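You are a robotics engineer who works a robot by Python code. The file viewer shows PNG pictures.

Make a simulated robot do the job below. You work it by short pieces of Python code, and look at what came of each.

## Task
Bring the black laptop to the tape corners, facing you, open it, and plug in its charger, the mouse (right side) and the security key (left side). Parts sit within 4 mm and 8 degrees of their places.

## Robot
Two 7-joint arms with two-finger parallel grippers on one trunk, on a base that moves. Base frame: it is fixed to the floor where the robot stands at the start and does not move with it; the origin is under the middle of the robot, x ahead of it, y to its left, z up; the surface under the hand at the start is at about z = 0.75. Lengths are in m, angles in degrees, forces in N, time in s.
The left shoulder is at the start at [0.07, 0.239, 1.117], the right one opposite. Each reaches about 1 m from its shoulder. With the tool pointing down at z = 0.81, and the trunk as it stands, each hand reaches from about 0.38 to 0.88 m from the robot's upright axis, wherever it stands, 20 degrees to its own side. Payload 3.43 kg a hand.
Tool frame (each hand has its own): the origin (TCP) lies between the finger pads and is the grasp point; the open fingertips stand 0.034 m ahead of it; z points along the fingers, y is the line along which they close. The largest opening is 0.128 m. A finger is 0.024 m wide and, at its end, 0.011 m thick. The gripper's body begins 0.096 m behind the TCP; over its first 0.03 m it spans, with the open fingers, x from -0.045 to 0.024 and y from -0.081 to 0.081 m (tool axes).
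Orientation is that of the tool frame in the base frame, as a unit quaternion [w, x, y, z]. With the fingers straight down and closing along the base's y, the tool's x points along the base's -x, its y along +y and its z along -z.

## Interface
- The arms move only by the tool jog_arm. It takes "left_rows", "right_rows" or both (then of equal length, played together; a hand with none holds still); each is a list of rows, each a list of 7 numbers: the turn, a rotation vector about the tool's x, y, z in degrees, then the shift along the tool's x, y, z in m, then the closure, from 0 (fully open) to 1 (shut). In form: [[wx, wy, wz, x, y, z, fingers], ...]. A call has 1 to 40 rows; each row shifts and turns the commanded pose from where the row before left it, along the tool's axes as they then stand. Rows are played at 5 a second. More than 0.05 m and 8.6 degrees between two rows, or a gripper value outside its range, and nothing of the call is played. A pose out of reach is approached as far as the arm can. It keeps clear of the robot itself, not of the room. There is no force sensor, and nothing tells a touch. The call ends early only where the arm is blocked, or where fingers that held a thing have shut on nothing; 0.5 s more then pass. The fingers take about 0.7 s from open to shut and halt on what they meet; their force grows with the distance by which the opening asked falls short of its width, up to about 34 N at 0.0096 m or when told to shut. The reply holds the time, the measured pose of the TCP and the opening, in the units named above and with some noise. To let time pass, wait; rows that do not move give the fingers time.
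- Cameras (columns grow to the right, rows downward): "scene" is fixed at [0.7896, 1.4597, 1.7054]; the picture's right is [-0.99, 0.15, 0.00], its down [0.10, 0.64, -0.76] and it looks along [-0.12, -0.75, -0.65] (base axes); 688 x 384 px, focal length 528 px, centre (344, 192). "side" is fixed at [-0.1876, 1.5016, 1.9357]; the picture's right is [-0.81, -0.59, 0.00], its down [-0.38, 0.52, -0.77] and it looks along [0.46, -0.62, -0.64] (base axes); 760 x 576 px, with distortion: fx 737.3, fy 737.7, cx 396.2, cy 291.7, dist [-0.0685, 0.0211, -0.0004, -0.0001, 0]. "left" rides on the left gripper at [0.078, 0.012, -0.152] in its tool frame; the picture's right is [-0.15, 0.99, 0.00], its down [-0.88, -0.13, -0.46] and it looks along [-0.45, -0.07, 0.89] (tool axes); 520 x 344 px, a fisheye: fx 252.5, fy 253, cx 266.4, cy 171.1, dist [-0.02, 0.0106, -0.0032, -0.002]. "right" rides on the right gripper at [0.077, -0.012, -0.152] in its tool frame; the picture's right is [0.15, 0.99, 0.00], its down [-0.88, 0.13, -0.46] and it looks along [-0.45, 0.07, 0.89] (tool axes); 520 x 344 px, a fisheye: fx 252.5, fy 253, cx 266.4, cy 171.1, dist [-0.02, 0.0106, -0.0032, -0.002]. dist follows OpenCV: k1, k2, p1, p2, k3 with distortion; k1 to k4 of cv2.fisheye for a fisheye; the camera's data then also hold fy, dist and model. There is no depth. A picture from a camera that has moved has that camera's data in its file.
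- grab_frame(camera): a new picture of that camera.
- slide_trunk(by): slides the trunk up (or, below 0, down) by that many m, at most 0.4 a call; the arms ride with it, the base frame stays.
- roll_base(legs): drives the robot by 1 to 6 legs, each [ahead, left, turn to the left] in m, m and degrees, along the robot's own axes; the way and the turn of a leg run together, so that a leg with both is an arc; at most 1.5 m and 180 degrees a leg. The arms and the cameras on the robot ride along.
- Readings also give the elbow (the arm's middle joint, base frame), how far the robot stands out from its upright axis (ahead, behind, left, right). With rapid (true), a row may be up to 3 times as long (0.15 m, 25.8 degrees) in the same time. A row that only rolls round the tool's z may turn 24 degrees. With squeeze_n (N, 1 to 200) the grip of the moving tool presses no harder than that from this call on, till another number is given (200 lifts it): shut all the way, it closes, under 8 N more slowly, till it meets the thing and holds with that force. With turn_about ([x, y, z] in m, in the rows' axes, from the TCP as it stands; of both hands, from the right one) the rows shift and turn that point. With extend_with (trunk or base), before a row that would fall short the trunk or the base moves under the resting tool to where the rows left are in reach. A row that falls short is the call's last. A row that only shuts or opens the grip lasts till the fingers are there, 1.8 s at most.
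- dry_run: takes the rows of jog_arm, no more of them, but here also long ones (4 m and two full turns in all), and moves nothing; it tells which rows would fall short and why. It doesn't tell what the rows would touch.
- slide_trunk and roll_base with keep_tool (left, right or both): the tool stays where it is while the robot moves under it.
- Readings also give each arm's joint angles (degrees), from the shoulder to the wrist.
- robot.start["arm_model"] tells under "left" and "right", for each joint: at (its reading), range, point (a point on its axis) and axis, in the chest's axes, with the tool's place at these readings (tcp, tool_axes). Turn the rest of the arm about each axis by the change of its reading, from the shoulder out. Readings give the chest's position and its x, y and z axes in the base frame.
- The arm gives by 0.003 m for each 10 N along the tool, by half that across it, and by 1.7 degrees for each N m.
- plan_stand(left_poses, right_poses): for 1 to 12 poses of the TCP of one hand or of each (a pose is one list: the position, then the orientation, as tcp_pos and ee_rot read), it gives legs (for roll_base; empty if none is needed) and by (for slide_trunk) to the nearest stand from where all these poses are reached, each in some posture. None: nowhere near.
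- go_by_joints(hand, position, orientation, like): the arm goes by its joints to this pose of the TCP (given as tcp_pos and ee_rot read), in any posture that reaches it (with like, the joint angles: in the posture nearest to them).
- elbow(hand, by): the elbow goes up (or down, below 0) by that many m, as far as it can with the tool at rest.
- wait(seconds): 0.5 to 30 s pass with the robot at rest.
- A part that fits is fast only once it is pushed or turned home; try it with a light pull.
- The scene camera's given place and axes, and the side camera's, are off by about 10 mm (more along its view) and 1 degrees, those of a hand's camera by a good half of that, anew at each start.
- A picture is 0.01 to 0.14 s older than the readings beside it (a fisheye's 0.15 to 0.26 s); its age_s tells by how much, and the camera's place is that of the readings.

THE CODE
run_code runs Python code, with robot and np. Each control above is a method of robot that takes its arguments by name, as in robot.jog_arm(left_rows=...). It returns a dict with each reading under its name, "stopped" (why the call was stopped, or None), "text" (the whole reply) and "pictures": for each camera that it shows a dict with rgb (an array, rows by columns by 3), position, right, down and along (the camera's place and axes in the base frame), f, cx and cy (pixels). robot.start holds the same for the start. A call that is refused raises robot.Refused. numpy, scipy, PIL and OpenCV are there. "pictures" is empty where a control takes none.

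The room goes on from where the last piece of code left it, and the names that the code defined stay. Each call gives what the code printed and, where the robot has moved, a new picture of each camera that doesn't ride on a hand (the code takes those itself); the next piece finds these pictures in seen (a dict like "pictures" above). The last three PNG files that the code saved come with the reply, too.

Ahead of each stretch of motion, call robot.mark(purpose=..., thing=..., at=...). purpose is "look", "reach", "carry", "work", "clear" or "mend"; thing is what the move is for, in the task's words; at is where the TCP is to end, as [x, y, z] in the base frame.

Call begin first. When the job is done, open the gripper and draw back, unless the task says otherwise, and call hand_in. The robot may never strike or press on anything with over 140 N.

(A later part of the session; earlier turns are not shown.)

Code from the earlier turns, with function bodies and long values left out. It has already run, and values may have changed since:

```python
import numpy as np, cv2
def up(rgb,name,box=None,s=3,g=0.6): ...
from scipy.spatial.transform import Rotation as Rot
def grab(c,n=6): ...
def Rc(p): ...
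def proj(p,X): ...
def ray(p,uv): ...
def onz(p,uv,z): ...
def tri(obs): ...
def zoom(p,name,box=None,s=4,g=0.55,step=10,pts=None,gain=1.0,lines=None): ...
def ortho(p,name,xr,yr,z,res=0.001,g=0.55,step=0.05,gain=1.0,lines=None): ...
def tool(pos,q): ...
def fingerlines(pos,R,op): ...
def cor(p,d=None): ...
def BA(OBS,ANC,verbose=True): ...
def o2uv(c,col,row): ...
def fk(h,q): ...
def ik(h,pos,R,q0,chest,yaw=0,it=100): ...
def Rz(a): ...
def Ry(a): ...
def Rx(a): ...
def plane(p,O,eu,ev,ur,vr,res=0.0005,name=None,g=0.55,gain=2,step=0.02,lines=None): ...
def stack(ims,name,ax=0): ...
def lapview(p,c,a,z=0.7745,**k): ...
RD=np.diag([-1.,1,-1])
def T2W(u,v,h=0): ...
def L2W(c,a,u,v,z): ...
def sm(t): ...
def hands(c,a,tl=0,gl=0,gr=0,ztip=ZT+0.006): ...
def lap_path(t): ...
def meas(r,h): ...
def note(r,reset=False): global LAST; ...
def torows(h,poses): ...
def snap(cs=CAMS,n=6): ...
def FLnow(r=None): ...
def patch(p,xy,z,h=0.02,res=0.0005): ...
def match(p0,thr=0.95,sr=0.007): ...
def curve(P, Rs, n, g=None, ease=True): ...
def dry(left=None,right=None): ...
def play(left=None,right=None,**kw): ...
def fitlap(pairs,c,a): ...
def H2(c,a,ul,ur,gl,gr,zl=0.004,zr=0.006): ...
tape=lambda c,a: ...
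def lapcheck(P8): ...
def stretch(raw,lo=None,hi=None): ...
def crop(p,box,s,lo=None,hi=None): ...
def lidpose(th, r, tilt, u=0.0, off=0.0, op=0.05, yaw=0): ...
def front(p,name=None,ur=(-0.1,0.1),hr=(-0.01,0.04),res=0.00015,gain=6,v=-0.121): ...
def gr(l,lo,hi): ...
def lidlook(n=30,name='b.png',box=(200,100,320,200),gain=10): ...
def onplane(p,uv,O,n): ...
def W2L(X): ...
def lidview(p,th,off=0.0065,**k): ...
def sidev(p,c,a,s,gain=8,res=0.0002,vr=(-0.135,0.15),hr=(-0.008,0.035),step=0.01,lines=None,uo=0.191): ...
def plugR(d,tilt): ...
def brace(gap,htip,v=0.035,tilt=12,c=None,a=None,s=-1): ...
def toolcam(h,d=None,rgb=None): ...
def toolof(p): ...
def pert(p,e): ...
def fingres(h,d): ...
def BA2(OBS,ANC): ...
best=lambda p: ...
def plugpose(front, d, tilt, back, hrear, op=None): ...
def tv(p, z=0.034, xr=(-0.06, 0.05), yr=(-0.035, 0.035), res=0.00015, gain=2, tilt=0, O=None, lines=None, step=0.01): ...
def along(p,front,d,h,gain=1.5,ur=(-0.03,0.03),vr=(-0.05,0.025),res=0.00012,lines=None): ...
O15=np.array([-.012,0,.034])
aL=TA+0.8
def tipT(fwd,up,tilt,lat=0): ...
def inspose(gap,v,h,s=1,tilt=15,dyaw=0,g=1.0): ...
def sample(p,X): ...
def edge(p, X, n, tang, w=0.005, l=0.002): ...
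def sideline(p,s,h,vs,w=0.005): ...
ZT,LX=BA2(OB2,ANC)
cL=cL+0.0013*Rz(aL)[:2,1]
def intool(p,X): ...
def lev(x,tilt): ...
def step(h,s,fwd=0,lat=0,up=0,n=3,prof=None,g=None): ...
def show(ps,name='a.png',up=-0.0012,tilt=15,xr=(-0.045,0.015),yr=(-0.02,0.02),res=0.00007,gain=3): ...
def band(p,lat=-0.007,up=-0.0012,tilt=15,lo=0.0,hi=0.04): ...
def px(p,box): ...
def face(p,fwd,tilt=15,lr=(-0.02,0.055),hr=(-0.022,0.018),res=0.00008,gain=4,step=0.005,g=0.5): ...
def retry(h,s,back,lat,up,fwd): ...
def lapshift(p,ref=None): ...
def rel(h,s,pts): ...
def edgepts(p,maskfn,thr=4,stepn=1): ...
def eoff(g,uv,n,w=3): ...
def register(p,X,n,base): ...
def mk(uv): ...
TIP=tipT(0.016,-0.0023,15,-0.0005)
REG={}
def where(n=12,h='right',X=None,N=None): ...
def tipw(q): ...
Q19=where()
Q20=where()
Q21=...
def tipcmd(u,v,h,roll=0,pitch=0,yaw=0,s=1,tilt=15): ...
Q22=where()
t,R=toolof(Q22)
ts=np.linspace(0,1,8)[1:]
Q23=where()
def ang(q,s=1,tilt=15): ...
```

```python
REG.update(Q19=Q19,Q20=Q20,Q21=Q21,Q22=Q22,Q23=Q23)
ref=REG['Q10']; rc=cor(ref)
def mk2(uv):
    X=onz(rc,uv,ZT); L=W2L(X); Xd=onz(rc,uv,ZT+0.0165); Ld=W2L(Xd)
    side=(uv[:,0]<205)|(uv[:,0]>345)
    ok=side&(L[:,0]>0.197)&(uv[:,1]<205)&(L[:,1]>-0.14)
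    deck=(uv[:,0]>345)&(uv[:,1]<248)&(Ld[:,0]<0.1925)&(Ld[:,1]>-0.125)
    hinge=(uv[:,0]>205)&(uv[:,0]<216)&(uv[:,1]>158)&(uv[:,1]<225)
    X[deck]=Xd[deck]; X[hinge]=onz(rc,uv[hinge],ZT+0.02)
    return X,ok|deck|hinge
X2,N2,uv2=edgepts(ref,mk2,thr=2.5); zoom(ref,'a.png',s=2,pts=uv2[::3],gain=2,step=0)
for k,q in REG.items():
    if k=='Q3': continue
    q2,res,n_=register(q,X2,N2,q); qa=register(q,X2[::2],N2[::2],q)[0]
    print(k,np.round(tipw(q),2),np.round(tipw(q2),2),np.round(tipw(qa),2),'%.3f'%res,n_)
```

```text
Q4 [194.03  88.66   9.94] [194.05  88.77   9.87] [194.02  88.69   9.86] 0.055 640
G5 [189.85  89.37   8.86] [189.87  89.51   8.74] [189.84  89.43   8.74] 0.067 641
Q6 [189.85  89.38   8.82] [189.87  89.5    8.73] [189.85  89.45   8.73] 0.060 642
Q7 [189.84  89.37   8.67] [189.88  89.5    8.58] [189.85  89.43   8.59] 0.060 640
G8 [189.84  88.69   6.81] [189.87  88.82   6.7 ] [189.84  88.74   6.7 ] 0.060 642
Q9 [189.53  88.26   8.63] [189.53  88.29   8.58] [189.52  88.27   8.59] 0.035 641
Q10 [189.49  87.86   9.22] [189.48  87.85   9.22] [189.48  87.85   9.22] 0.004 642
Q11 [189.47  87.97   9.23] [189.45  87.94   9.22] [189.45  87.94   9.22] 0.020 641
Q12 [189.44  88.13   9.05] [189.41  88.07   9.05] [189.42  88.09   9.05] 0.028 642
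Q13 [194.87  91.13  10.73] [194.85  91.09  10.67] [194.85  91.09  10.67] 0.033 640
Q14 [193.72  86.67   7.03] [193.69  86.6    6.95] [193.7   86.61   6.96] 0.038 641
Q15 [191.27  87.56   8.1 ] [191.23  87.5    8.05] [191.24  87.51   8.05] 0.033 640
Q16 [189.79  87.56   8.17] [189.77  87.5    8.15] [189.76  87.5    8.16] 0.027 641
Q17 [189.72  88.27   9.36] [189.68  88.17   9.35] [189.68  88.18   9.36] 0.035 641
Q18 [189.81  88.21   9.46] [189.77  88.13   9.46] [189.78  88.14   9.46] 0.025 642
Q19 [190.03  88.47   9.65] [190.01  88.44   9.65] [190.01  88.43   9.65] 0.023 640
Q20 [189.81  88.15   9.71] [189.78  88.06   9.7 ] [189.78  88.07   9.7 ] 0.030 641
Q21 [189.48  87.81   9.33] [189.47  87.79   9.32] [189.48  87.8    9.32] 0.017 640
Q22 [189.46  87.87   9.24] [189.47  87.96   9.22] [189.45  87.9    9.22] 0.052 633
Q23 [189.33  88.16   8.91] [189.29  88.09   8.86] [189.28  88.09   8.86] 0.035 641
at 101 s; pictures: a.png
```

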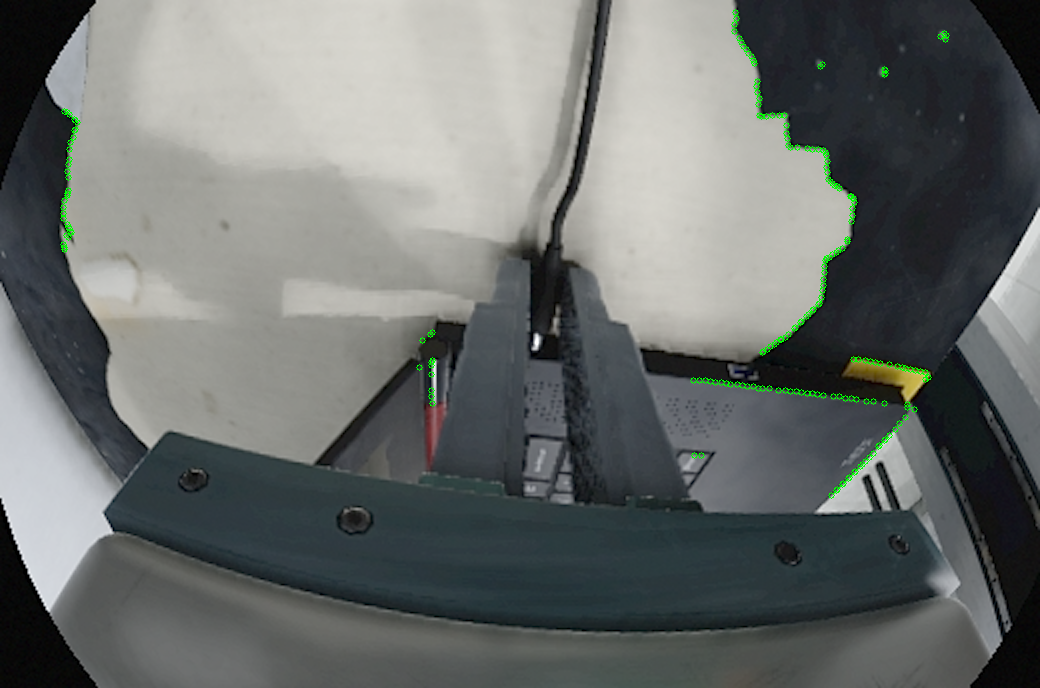

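```python
r=play(rel('left',-1,[(-1,0,0),(-2,0,0),(-2,0,0),(-2,0,0),(-2,0,0)]),[tipcmd(u,v,8.7,pitch=p_) for u,v,p_ in[(177,88.8,1.1),(179,88.2,0.8),(179,87.6,0.8),(179,87.0,0.8),(179,87.0,0.8)]])
XR,NR=X2,N2
Q24=where(); ang(Q24); show([Q23,Q24],xr=(-0.03,0.045),yr=(-0.015,0.015),gain=2)
```

```text
left [0.604  0.8626 0.791 ] err mm [-1.4  2.   1.1] deg [0.45 0.21 0.87] open 0.1281 [ 103.   48. -124.  124.   85.  -58.  -15.]
right [0.6875 0.4353 0.7893] err mm [ 2.4 -7.7  0.2] deg [-0.84 -0.18 -0.57] open 0.013 [ 79.  51. -92. 114.  86. -70. -29.]
t 102.3 stopped None base [0.131, 0.6128, 3.6] chest [0.1366, 0.6131, 1.1212]
tip u,v,h [189.06  88.1    8.81] cmd [179.   87.    8.7] res 0.04 642
roll,pitch(down),yaw [-0.11  0.11 -0.48]
at 102 s; pictures: scene, side, a.png
```

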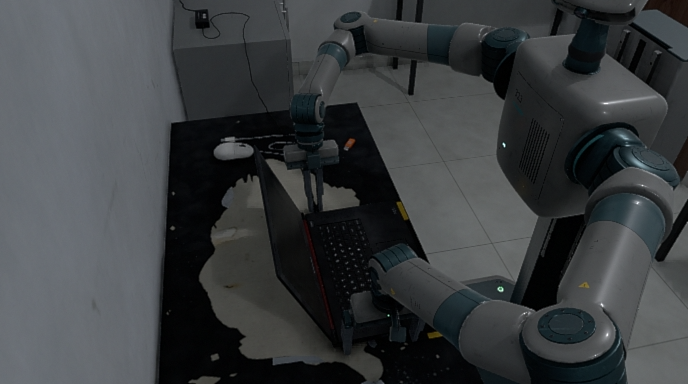

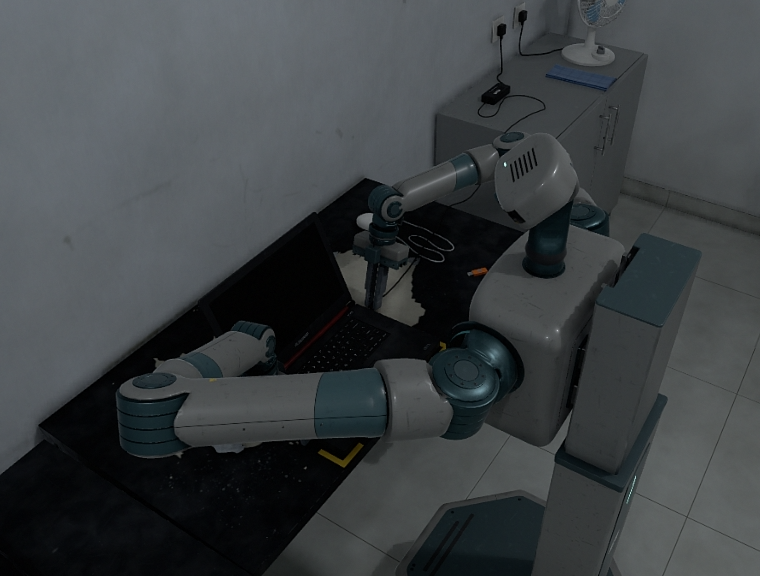

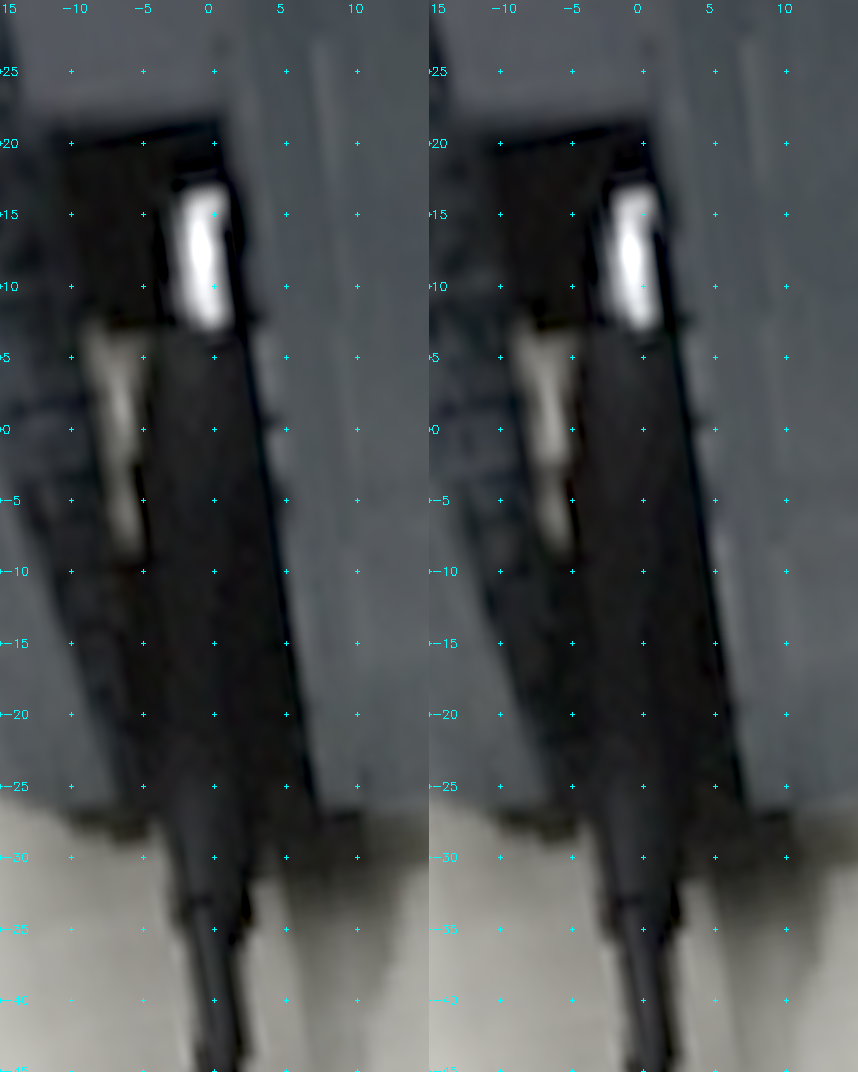

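```python
import inspect
q=where(); ang(q)
ps=snap(['scene','side','left','right'],6)
from PIL import Image
Image.fromarray(np.clip(ps['right']['rgb'],0,255).astype(np.uint8)).resize((1040,688),Image.BICUBIC).save('r.png')
Image.fromarray(np.clip(ps['scene']['rgb'],0,255).astype(np.uint8)).resize((1376,768),Image.BICUBIC).save('s.png')
Image.fromarray(np.clip(ps['side']['rgb'],0,255).astype(np.uint8)).resize((1520,1152),Image.BICUBIC).save('d.png')
```

```text
tip u,v,h [189.06  88.1    8.81] cmd [179.   87.    8.7] res 0.04 642
roll,pitch(down),yaw [-0.11  0.11 -0.48]
at 102 s; pictures: r.png, s.png, d.png
```

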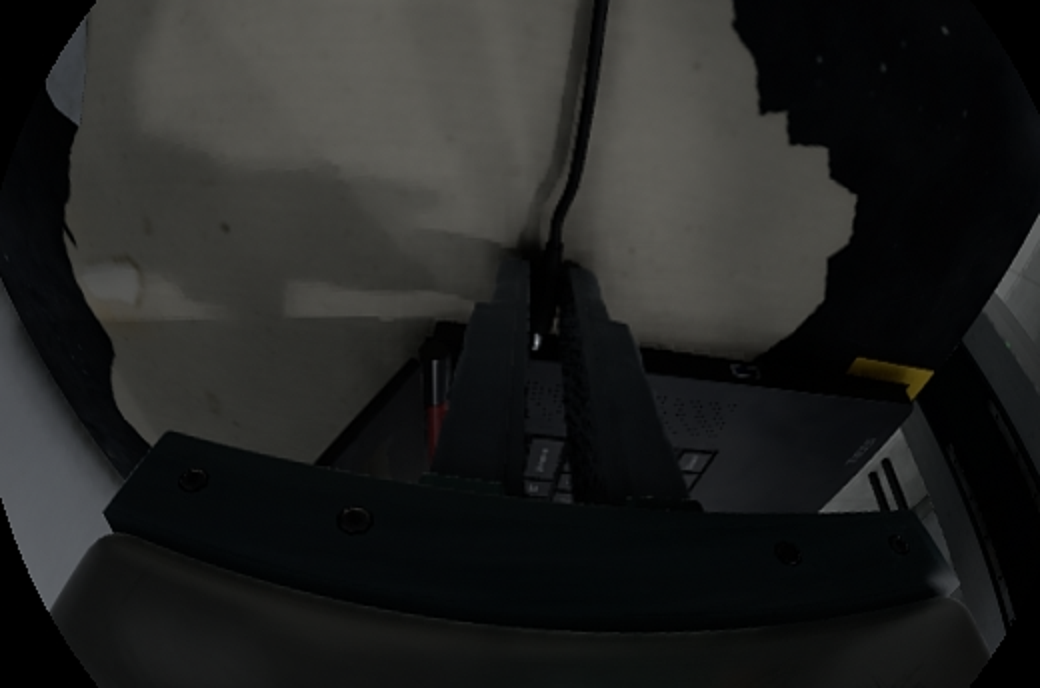

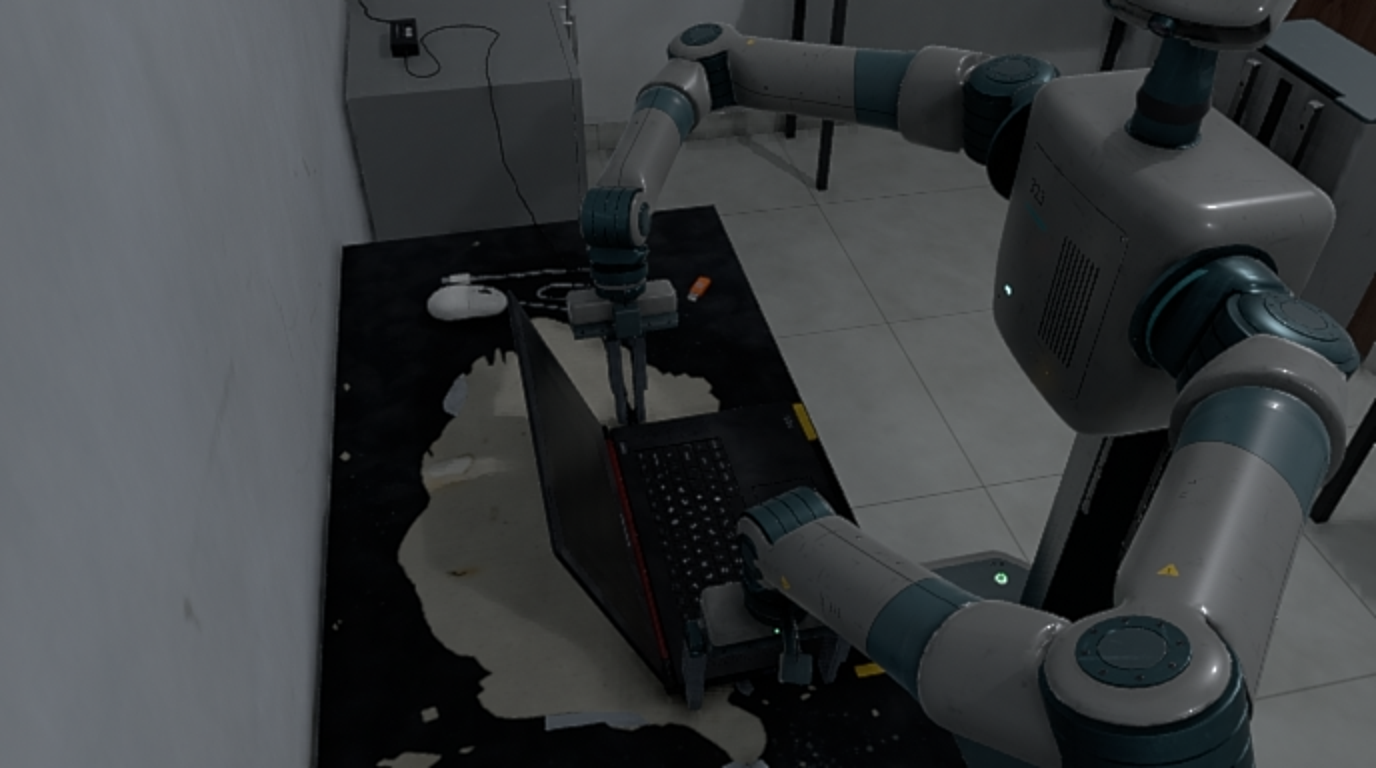

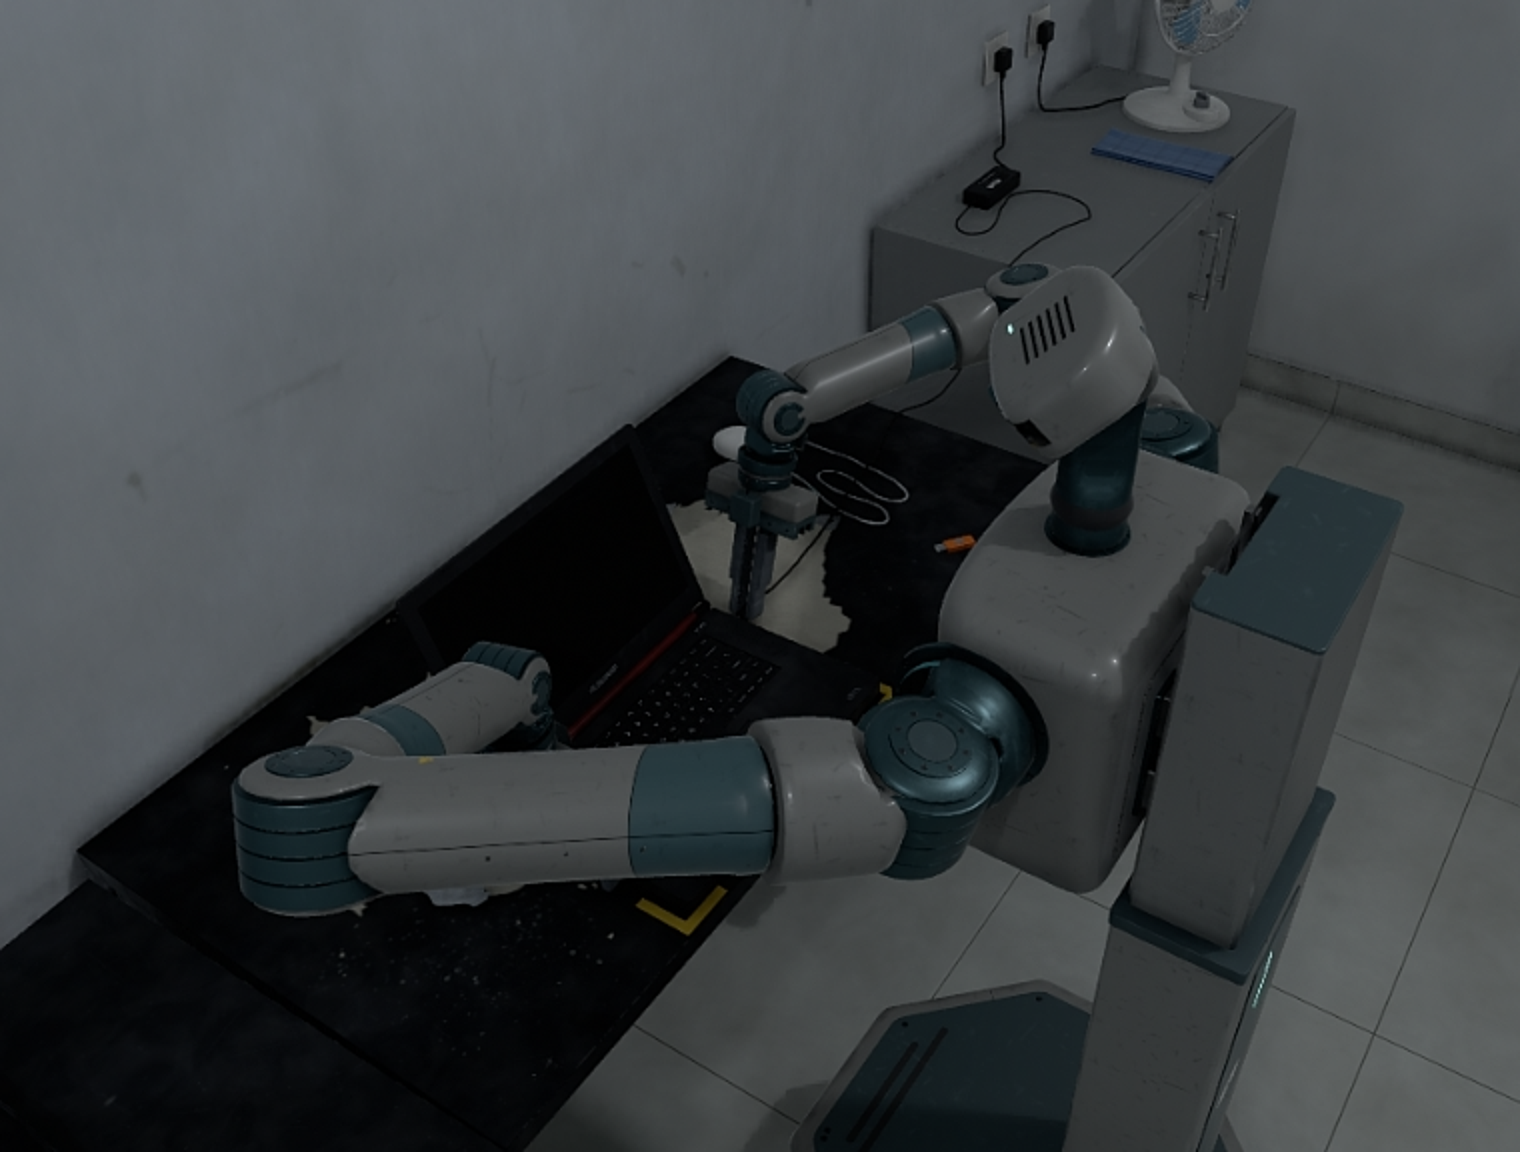

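```python
Q25=snap(['right'],24)['right']
zoom(Q25,'a.png',(245,135,300,190),s=16,gain=3)
show([Q25],'b.png')
print(band(Q25))
```

```text
21.71
at 102 s; pictures: a.png, b.png
```

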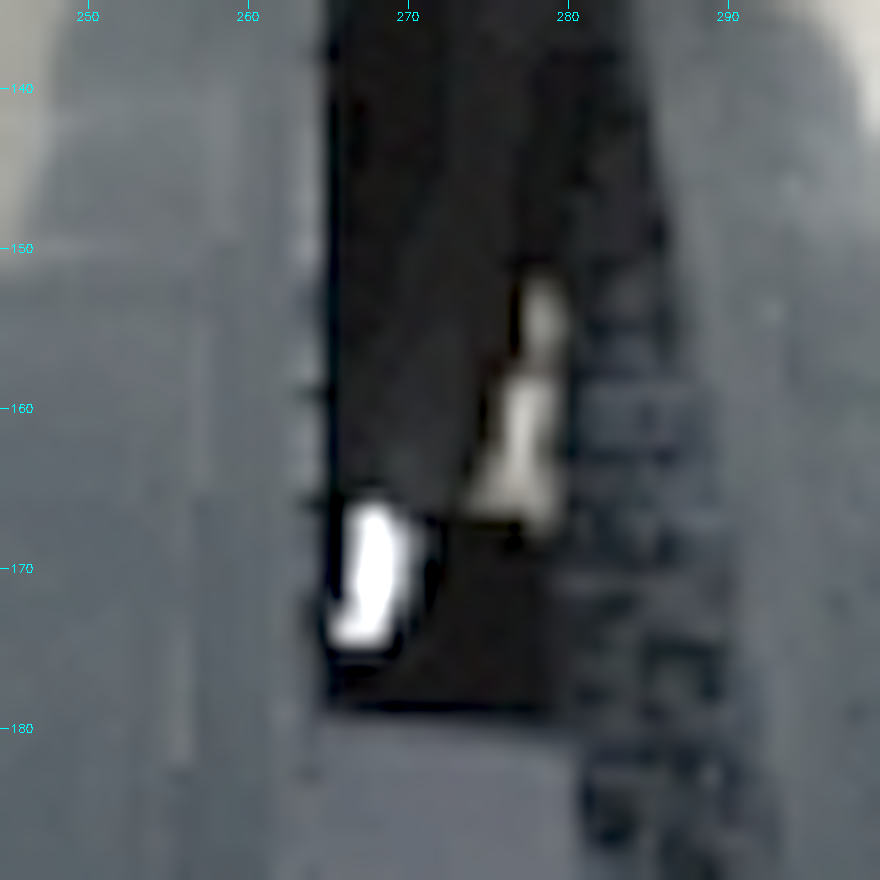

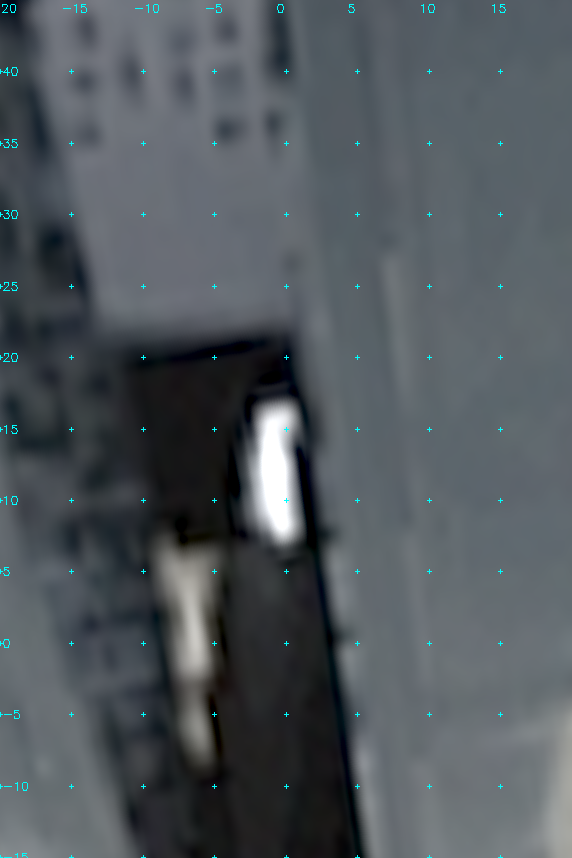

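```python
robot.mark(purpose='work',thing='charger plug',at=[float(x) for x in tipcmd(179.5,88.1,8.8)[0]])
seq=[tipcmd(179,88.2,8.7,pitch=0.8),tipcmd(178.5,89.2,8.7,pitch=0.85),tipcmd(178,89.8,8.7,pitch=0.9),tipcmd(177.5,89.6,8.7,pitch=1.0)]
r=play(right=seq); q=where(); ang(q)
```

```text
left [0.6039 0.8626 0.7913] err mm [-1.5  2.   1.4] deg [0.53 0.14 0.87] open 0.1281 [ 103.   48. -124.  124.   85.  -58.  -15.]
right [0.6879 0.4354 0.7893] err mm [ 0.3 -9.2  0.3] deg [-1.21  0.08 -0.2 ] open 0.013 [ 79.  51. -92. 113.  87. -70. -29.]
t 103.4 stopped None base [0.1308, 0.6127, 3.6] chest [0.1352, 0.6125, 1.1206]
tip u,v,h [189.05  88.11   8.81] cmd [177.5  89.6   8.7] res 0.04 642
roll,pitch(down),yaw [ 0.1   0.17 -0.33]
at 103 s; pictures: scene, side
```

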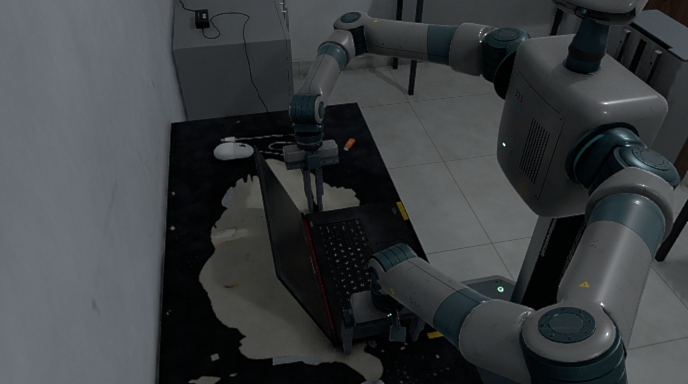

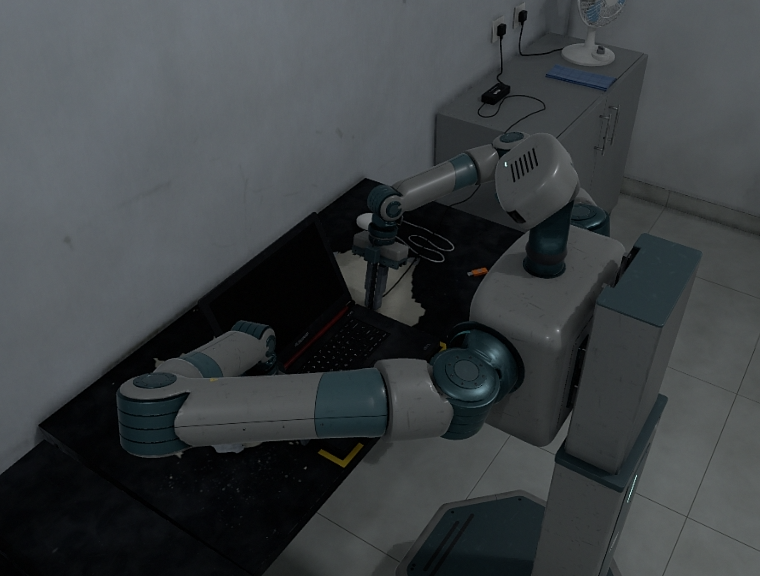

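```python
print(REG.keys())
Q26=snap(['right'],24)['right']
def metal(p):
    g=p['rgb'].mean(2)[160:179,263:274]; w=np.clip(g-12,0,None); yy,xx=np.mgrid[160:179,263:274]
    pr=w.sum(1); top=np.median(pr[8:12]); 
    i=np.where(pr>top/2)[0]; a=i[0]-(pr[i[0]]-top/2)/(pr[i[0]]-pr[i[0]-1]) if i[0]>0 else 0; b=i[-1]+(pr[i[-1]]-top/2)/(pr[i[-1]]-pr[min(i[-1]+1,len(pr)-1)]+1e-9)
    return np.round([(w*xx).sum()/w.sum(),160+a,160+b],2)
for i in range(1,27):
    p=globals().get('Q%d'%i)
    if p is None: continue
    if 'rgb' not in p: p=p.get('right')
    try:
        qq,res,k=register(p,XR,NR,p)
        t,R=toolof(qq); a=np.round(np.degrees(Rot.from_matrix(Rz(aL+90).T@R@plugR(0,15).T).as_rotvec()),2)
        print(i,np.round(tipw(qq),2),a,'res %.2f'%res,'band',band(p),'metal',metal(p))
    except Exception as e: print(i,'err',e)
print(np.round(np.percentile(W2L(XR)*1000,[0,10,25,50,75,90,100],axis=0),1))
```

```text
dict_keys(['Q3', 'Q4', 'G5', 'Q6', 'Q7', 'G8', 'Q9', 'Q10', 'Q11', 'Q12', 'Q13', 'Q14', 'Q15', 'Q16', 'Q17', 'Q18', 'Q19', 'Q20', 'Q21', 'Q22', 'Q23'])
1 [320.8  169.13  37.61] [  6.14   8.02 110.64] res 1.03 band 6.91 metal [2.6823e+02 1.6667e+02 2.6994e+11]
2 [321.26 172.64  17.7 ] [  6.71  -5.48 107.03] res 0.85 band 3.77 metal [2.6829e+02 1.6665e+02 2.6099e+11]
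3 err zero-size array to reduction operation maximum which has no identity
4 [194.05  88.77   9.87] [0.19 0.22 0.15] res 0.06 band 25.83 metal [267.77 167.27 174.65]
5 [189.87  89.51   8.74] [0.23 0.47 0.11] res 0.07 band 22.53 metal [267.78 167.37 174.41]
6 [189.87  89.5    8.73] [0.12 0.6  0.03] res 0.06 band 22.56 metal [267.61 167.42 174.45]
7 [189.87  89.5    8.58] [0.17 0.84 0.03] res 0.06 band 22.73 metal [267.59 167.46 174.64]
8 [189.87  88.82   6.71] [ 0.01  0.5  -0.  ] res 0.06 band 24.56 metal [267.46 167.5  174.47]
9 [189.53  88.29   8.58] [-0.    0.35  0.09] res 0.04 band 22.62 metal [267.74 167.52 174.09]
10 [189.48  87.85   9.22] [0.21 0.53 0.21] res 0.00 band 21.66 metal [267.57 167.15 174.19]
11 [189.45  87.94   9.22] [0.35 0.58 0.34] res 0.02 band 21.62 metal [267.57 167.35 174.2 ]
12 [189.41  88.07   9.05] [0.31 1.21 0.22] res 0.03 band 21.91 metal [267.55 166.99 174.2 ]
13 [194.85  91.09  10.67] [0.17 0.08 0.24] res 0.03 band 25.89 metal [267.56 166.98 174.42]
14 [193.69  86.6    6.95] [0.11 0.14 0.15] res 0.04 band 28.52 metal [267.85 167.1  174.28]
15 [191.23  87.5    8.05] [0.14 0.14 0.17] res 0.03 band 24.7 metal [267.58 167.1  174.37]
16 [189.77  87.5    8.15] [0.04 0.42 0.07] res 0.03 band 23.22 metal [267.53 167.01 174.36]
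17 [189.68  88.17   9.35] [0.12 0.06 0.18] res 0.04 band 21.96 metal [267.66 167.15 174.26]
18 [189.77  88.13   9.46] [0.16 0.37 0.13] res 0.02 band 21.81 metal [267.65 167.01 174.27]
19 [190.01  88.44   9.65] [0.11 0.08 0.22] res 0.02 band 22.15 metal [267.56 167.04 174.25]
20 [189.78  88.06   9.7 ] [0.08 0.12 0.12] res 0.03 band 21.6 metal [267.51 166.99 174.24]
21 [189.47  87.79   9.32] [0.06 0.11 0.13] res 0.02 band 21.63 metal [267.54 166.95 174.21]
22 [189.47  87.96   9.22] [6.12 0.66 0.04] res 0.05 band 21.39 metal [267.74 166.8  174.19]
23 [189.29  88.09   8.86] [ 0.93  0.25 -0.16] res 0.04 band 22.08 metal [267.75 166.83 174.3 ]
24 [189.06  88.1    8.81] [-0.11  0.11 -0.48] res 0.04 band 21.73 metal [267.6  166.96 174.15]
25 [189.06  88.1    8.81] [-0.11  0.11 -0.48] res 0.04 band 21.71 metal [267.61 166.96 174.15]
26 [189.06  88.11   8.81] [ 0.1   0.17 -0.33] res 0.03 band 21.77 metal [267.63 166.96 174.14]
[[ 100.7 -139.6    0. ]
 [ 162.8 -121.9    0. ]
 [ 190.5  -39.1    0. ]
 [ 219.4  -15.9    0. ]
 [ 283.2   37.1   16.5]
 [ 313.4  320.    16.5]
 [ 359.9  354.5   20. ]]
at 103 s; pictures: none, as the robot has not moved
```

```python
def gp(n):
    p=globals()[n]; return p if 'rgb' in p else p.get('right')
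for n in ['P14','P15','P16','P17','Q1','Q2','Q3','Q4','Q13','Q14']:
    p=gp(n)
    if p is None: print(n,None); continue
    t,R=toolof(p); print(n,np.round(t,4),p['read']['right_opening'], np.round(np.degrees(np.arctan2(-R[1,0],-R[0,0])),1))
ims=[]
for n in ['P16','P17','Q1','Q2','Q3','Q14']:
    p=gp(n); zoom(p,'t.png',(240,95,310,190),s=7,gain=3,g=0.5); ims.append(np.array(Image.open('t.png')))
stack([np.concatenate(ims[:3],1),np.concatenate(ims[3:],1)],'a.png',0)
print(O15,TIP)
```

```text
P14 [0.7728 0.3367 0.8843] 0.0379 -159.1
P15 [0.7733 0.3385 0.8853] 0.0379 -159.1
P16 [0.7866 0.3487 0.8033] 0.0309 -162.2
P17 None
Q1 [0.7887 0.3477 0.7856] 0.0131 -161.8
Q2 [0.7873 0.3473 0.8069] 0.0131 -161.7
Q3 [0.6937 0.4006 0.7982] 0.0131 94.1
Q4 [0.6872 0.4296 0.7916] 0.0131 94.0
Q13 [0.6908 0.4273 0.7911] 0.013 94.1
Q14 [0.686  0.4288 0.788 ] 0.013 94.1
Traceback (most recent call last):
  File "code77", line 9, in <module>
    p=gp(n); zoom(p,'t.png',(240,95,310,190),s=7,gain=3,g=0.5); ims.append(np.array(Image.open('t.png')))
             ~~~~^^^^^^^^^^^^^^^^^^^^^^^^^^^^^^^^^^^^^^^^^^^^^
  File "code2", line 52, in zoom
    im=p['rgb']; H,W=im.shape[:2]
       ~^^^^^^^
TypeError: 'NoneType' object is not subscriptable
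at 103 s; pictures: t.png
```

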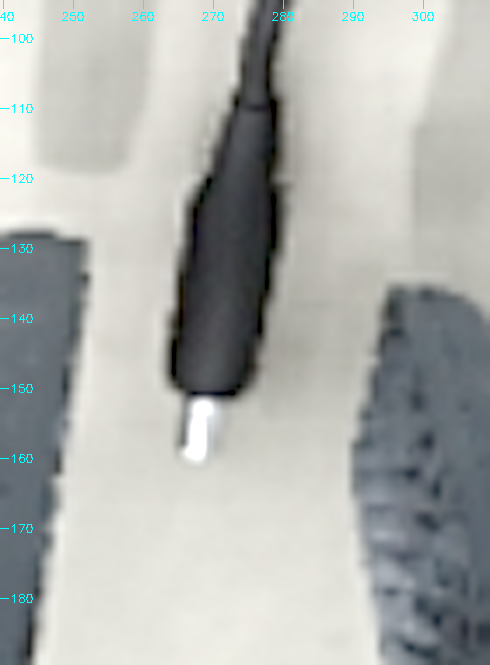

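```python
ims=[]
for n in ['P16','Q1','Q2','Q3','Q14','Q26']:
    p=gp(n); zoom(p,'t.png',(245,100,305,190),s=8,gain=2,g=0.5); ims.append(np.array(Image.open('t.png')))
stack([np.concatenate(ims[:3],1),np.concatenate(ims[3:],1)],'a.png',0)
show([gp('Q1'),gp('Q2'),gp('Q3')],'b.png',gain=2,xr=(-0.025,0.045))
print(O15,TIP)
```

```text
[-0.012  0.     0.034] [-0.0269  0.0005  0.0404]
at 103 s; pictures: t.png, a.png, b.png
```

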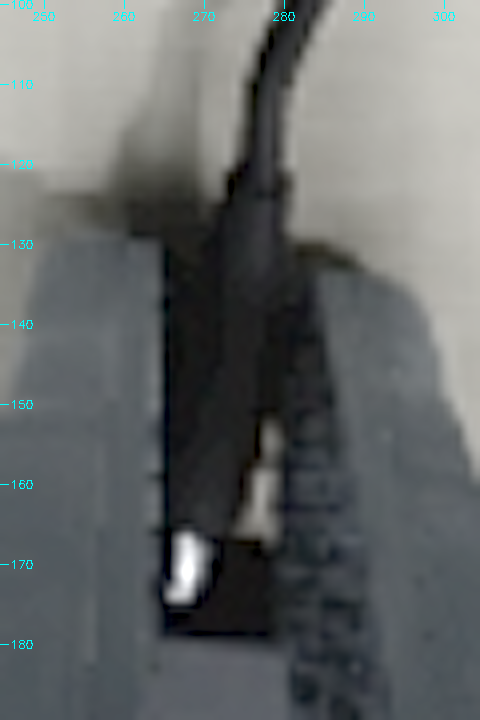

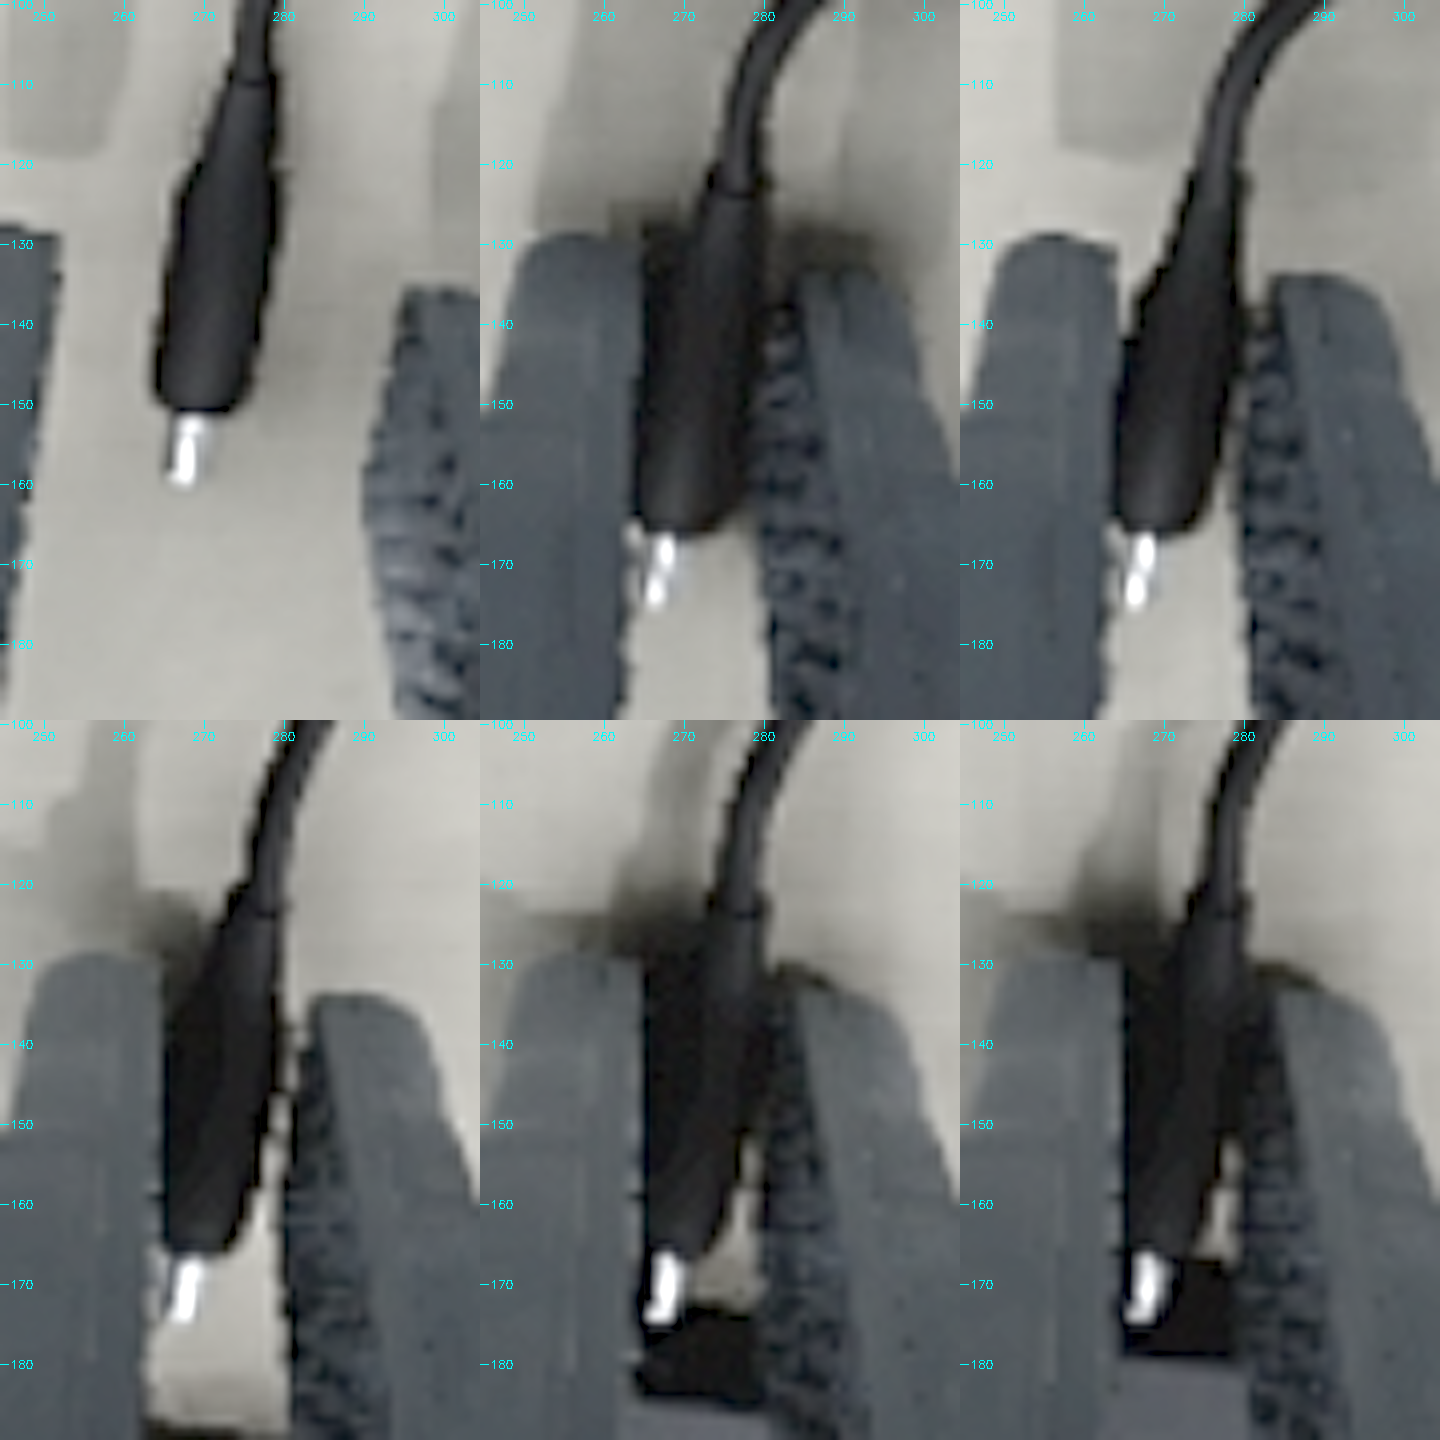

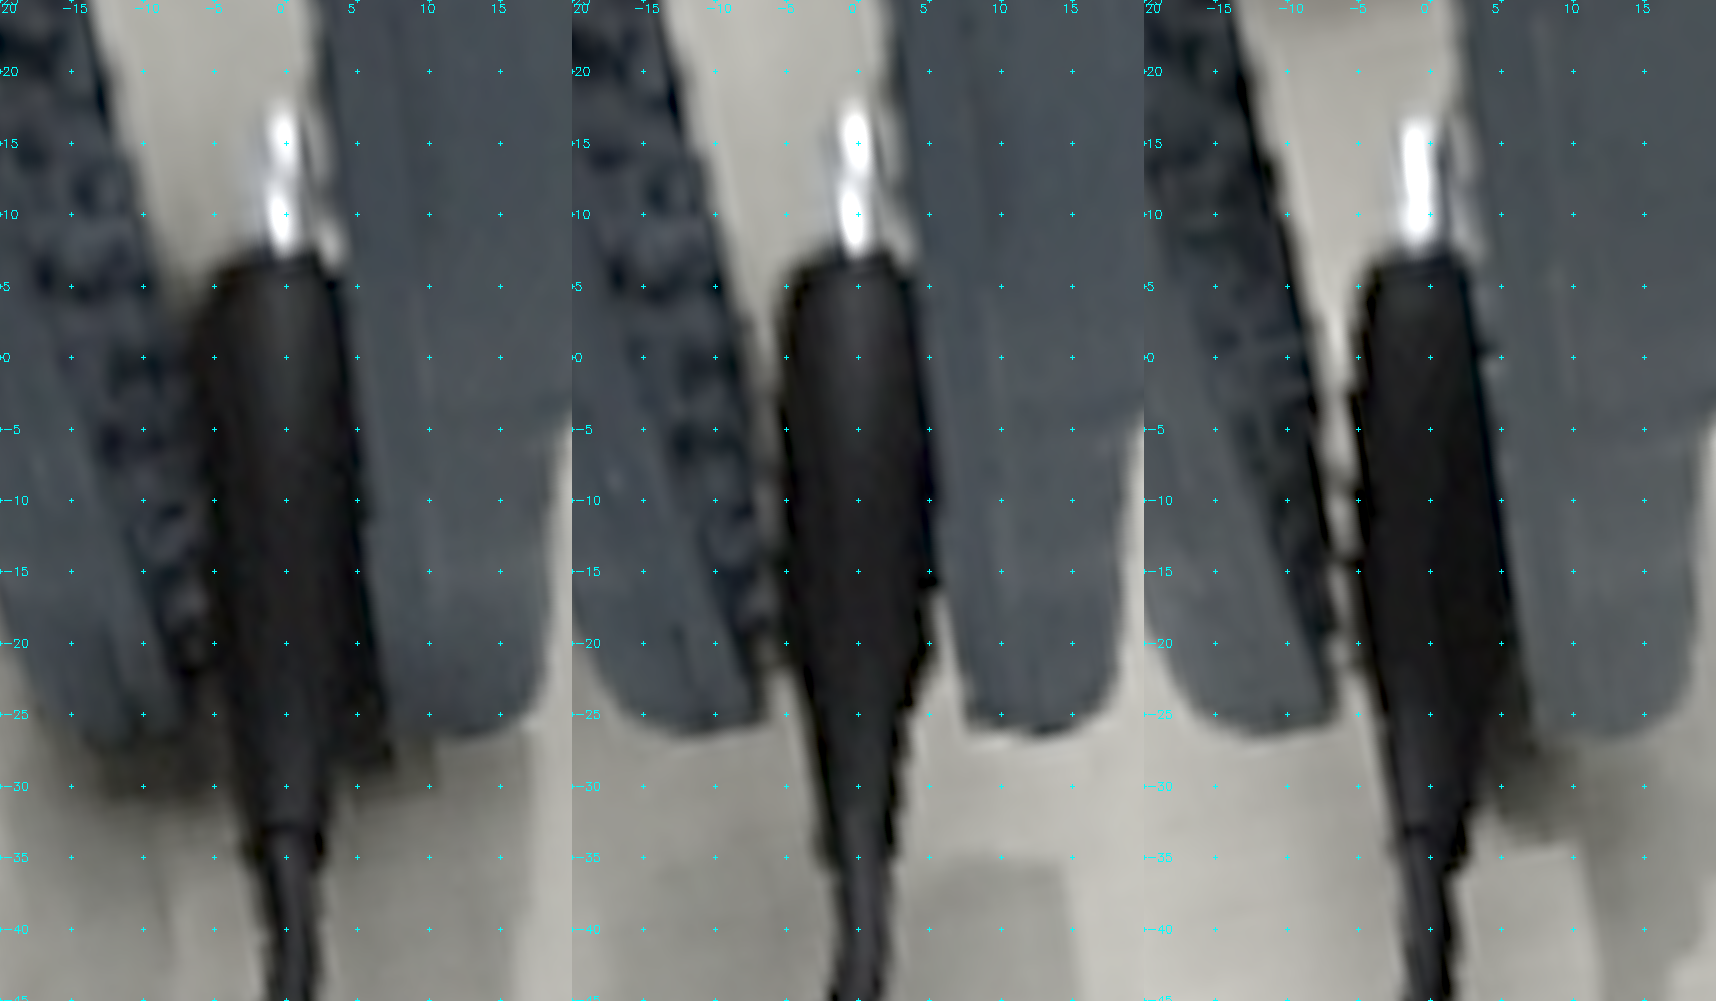

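```python
LOG=[]
def go(seq,h='right',**kw):
    import io,contextlib
    with contextlib.redirect_stdout(io.StringIO()):
        r=play(**{h:seq},**kw)
    if r['stopped']: print(r['stopped'])
    q=where(h=h); ang(q,s=1 if h=='right' else -1); LOG.append(q); print('   open',r[h+'_opening'],'band',band(q),'metal',metal(q)); return q
q=go([tipcmd(177.5,89.6,8.7,pitch=1.0,roll=a) for a in (-2.5,-5)])
if tipw(q)[0]>188.5: q=go([tipcmd(177.5,89.6,8.7,pitch=1.0,roll=a) for a in (-7.5,-10)])
```

```text
tip u,v,h [189.02  88.3    8.74] cmd [177.5  89.6   8.7] res 0.04 637
roll,pitch(down),yaw [-3.84  0.15 -0.15]
   open 0.013 band 22.42 metal [267.5  166.99 174.21]
tip u,v,h [187.15  88.5    8.69] cmd [177.5  89.6   8.7] res 0.05 603
roll,pitch(down),yaw [-9.69  0.08 -0.22]
   open 0.013 band 21.08 metal [267.22 167.06 172.23]
at 105 s; pictures: scene, side
```

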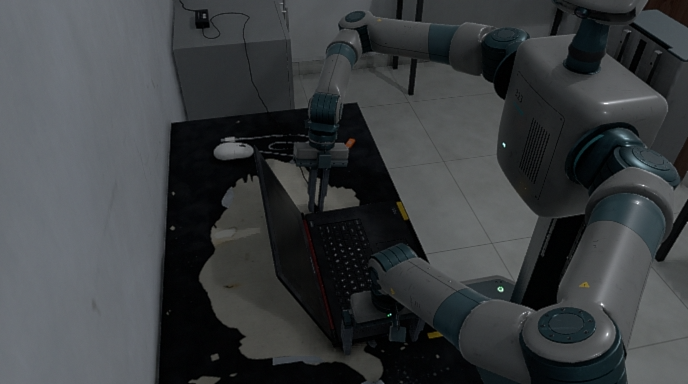

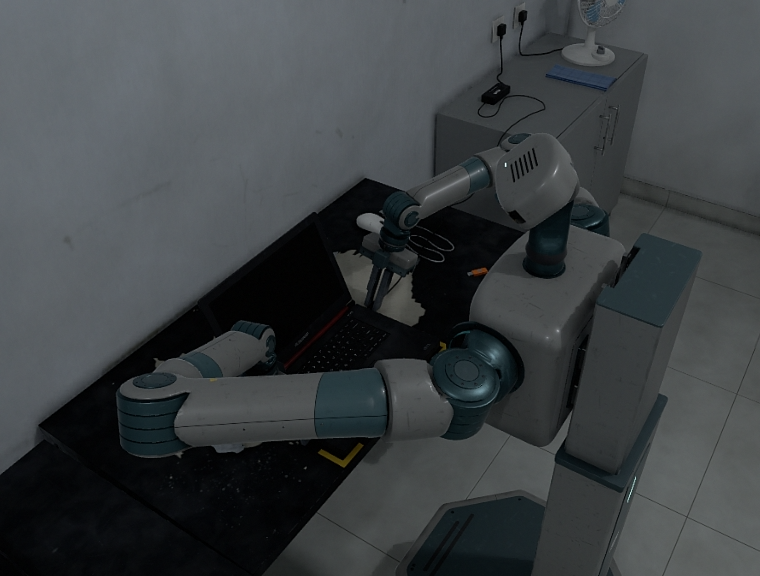

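```python
q=go([tipcmd(176,89.6,8.7,pitch=1.0,roll=-11),tipcmd(174.5,89.6,8.7,pitch=1.0,roll=-12)])
```

```text
tip u,v,h [186.01  88.53   8.66] cmd [174.5  89.6   8.7] res 0.05 597
roll,pitch(down),yaw [-11.42   0.14  -0.3 ]
   open 0.013 band 20.09 metal [266.88 167.06 171.3 ]
at 106 s; pictures: scene, side
```

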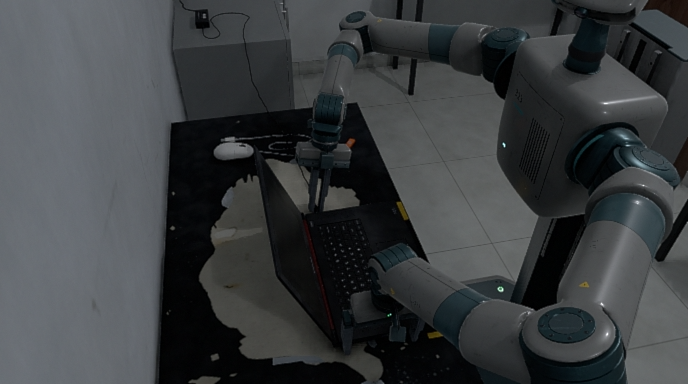

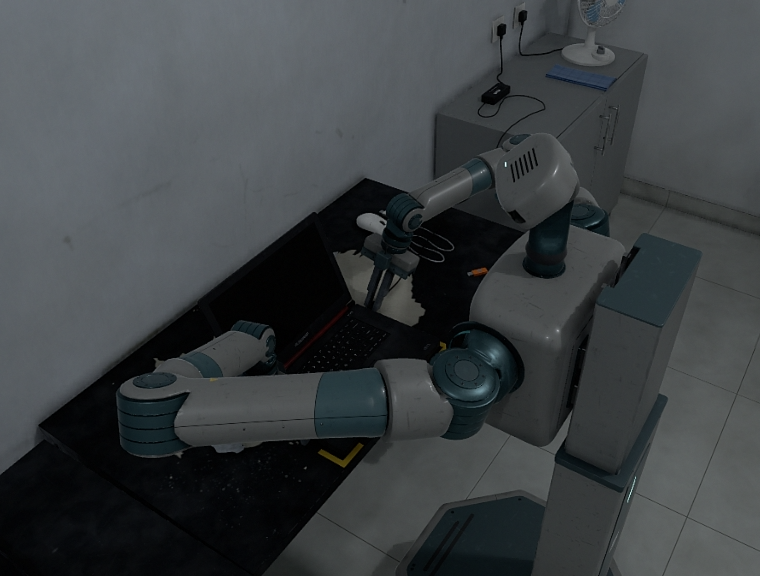

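```python
q=go([tipcmd(u,89.6,8.7,pitch=1.0,roll=a) for u,a in ((173,-11.5),(171.5,-10.5),(170,-9.5))])
```

```text
tip u,v,h [185.94  88.51   8.63] cmd [170.   89.6   8.7] res 0.05 602
roll,pitch(down),yaw [-10.09   0.82  -0.44]
   open 0.013 band 19.59 metal [266.77 166.97 171.13]
at 107 s; pictures: scene, side
```

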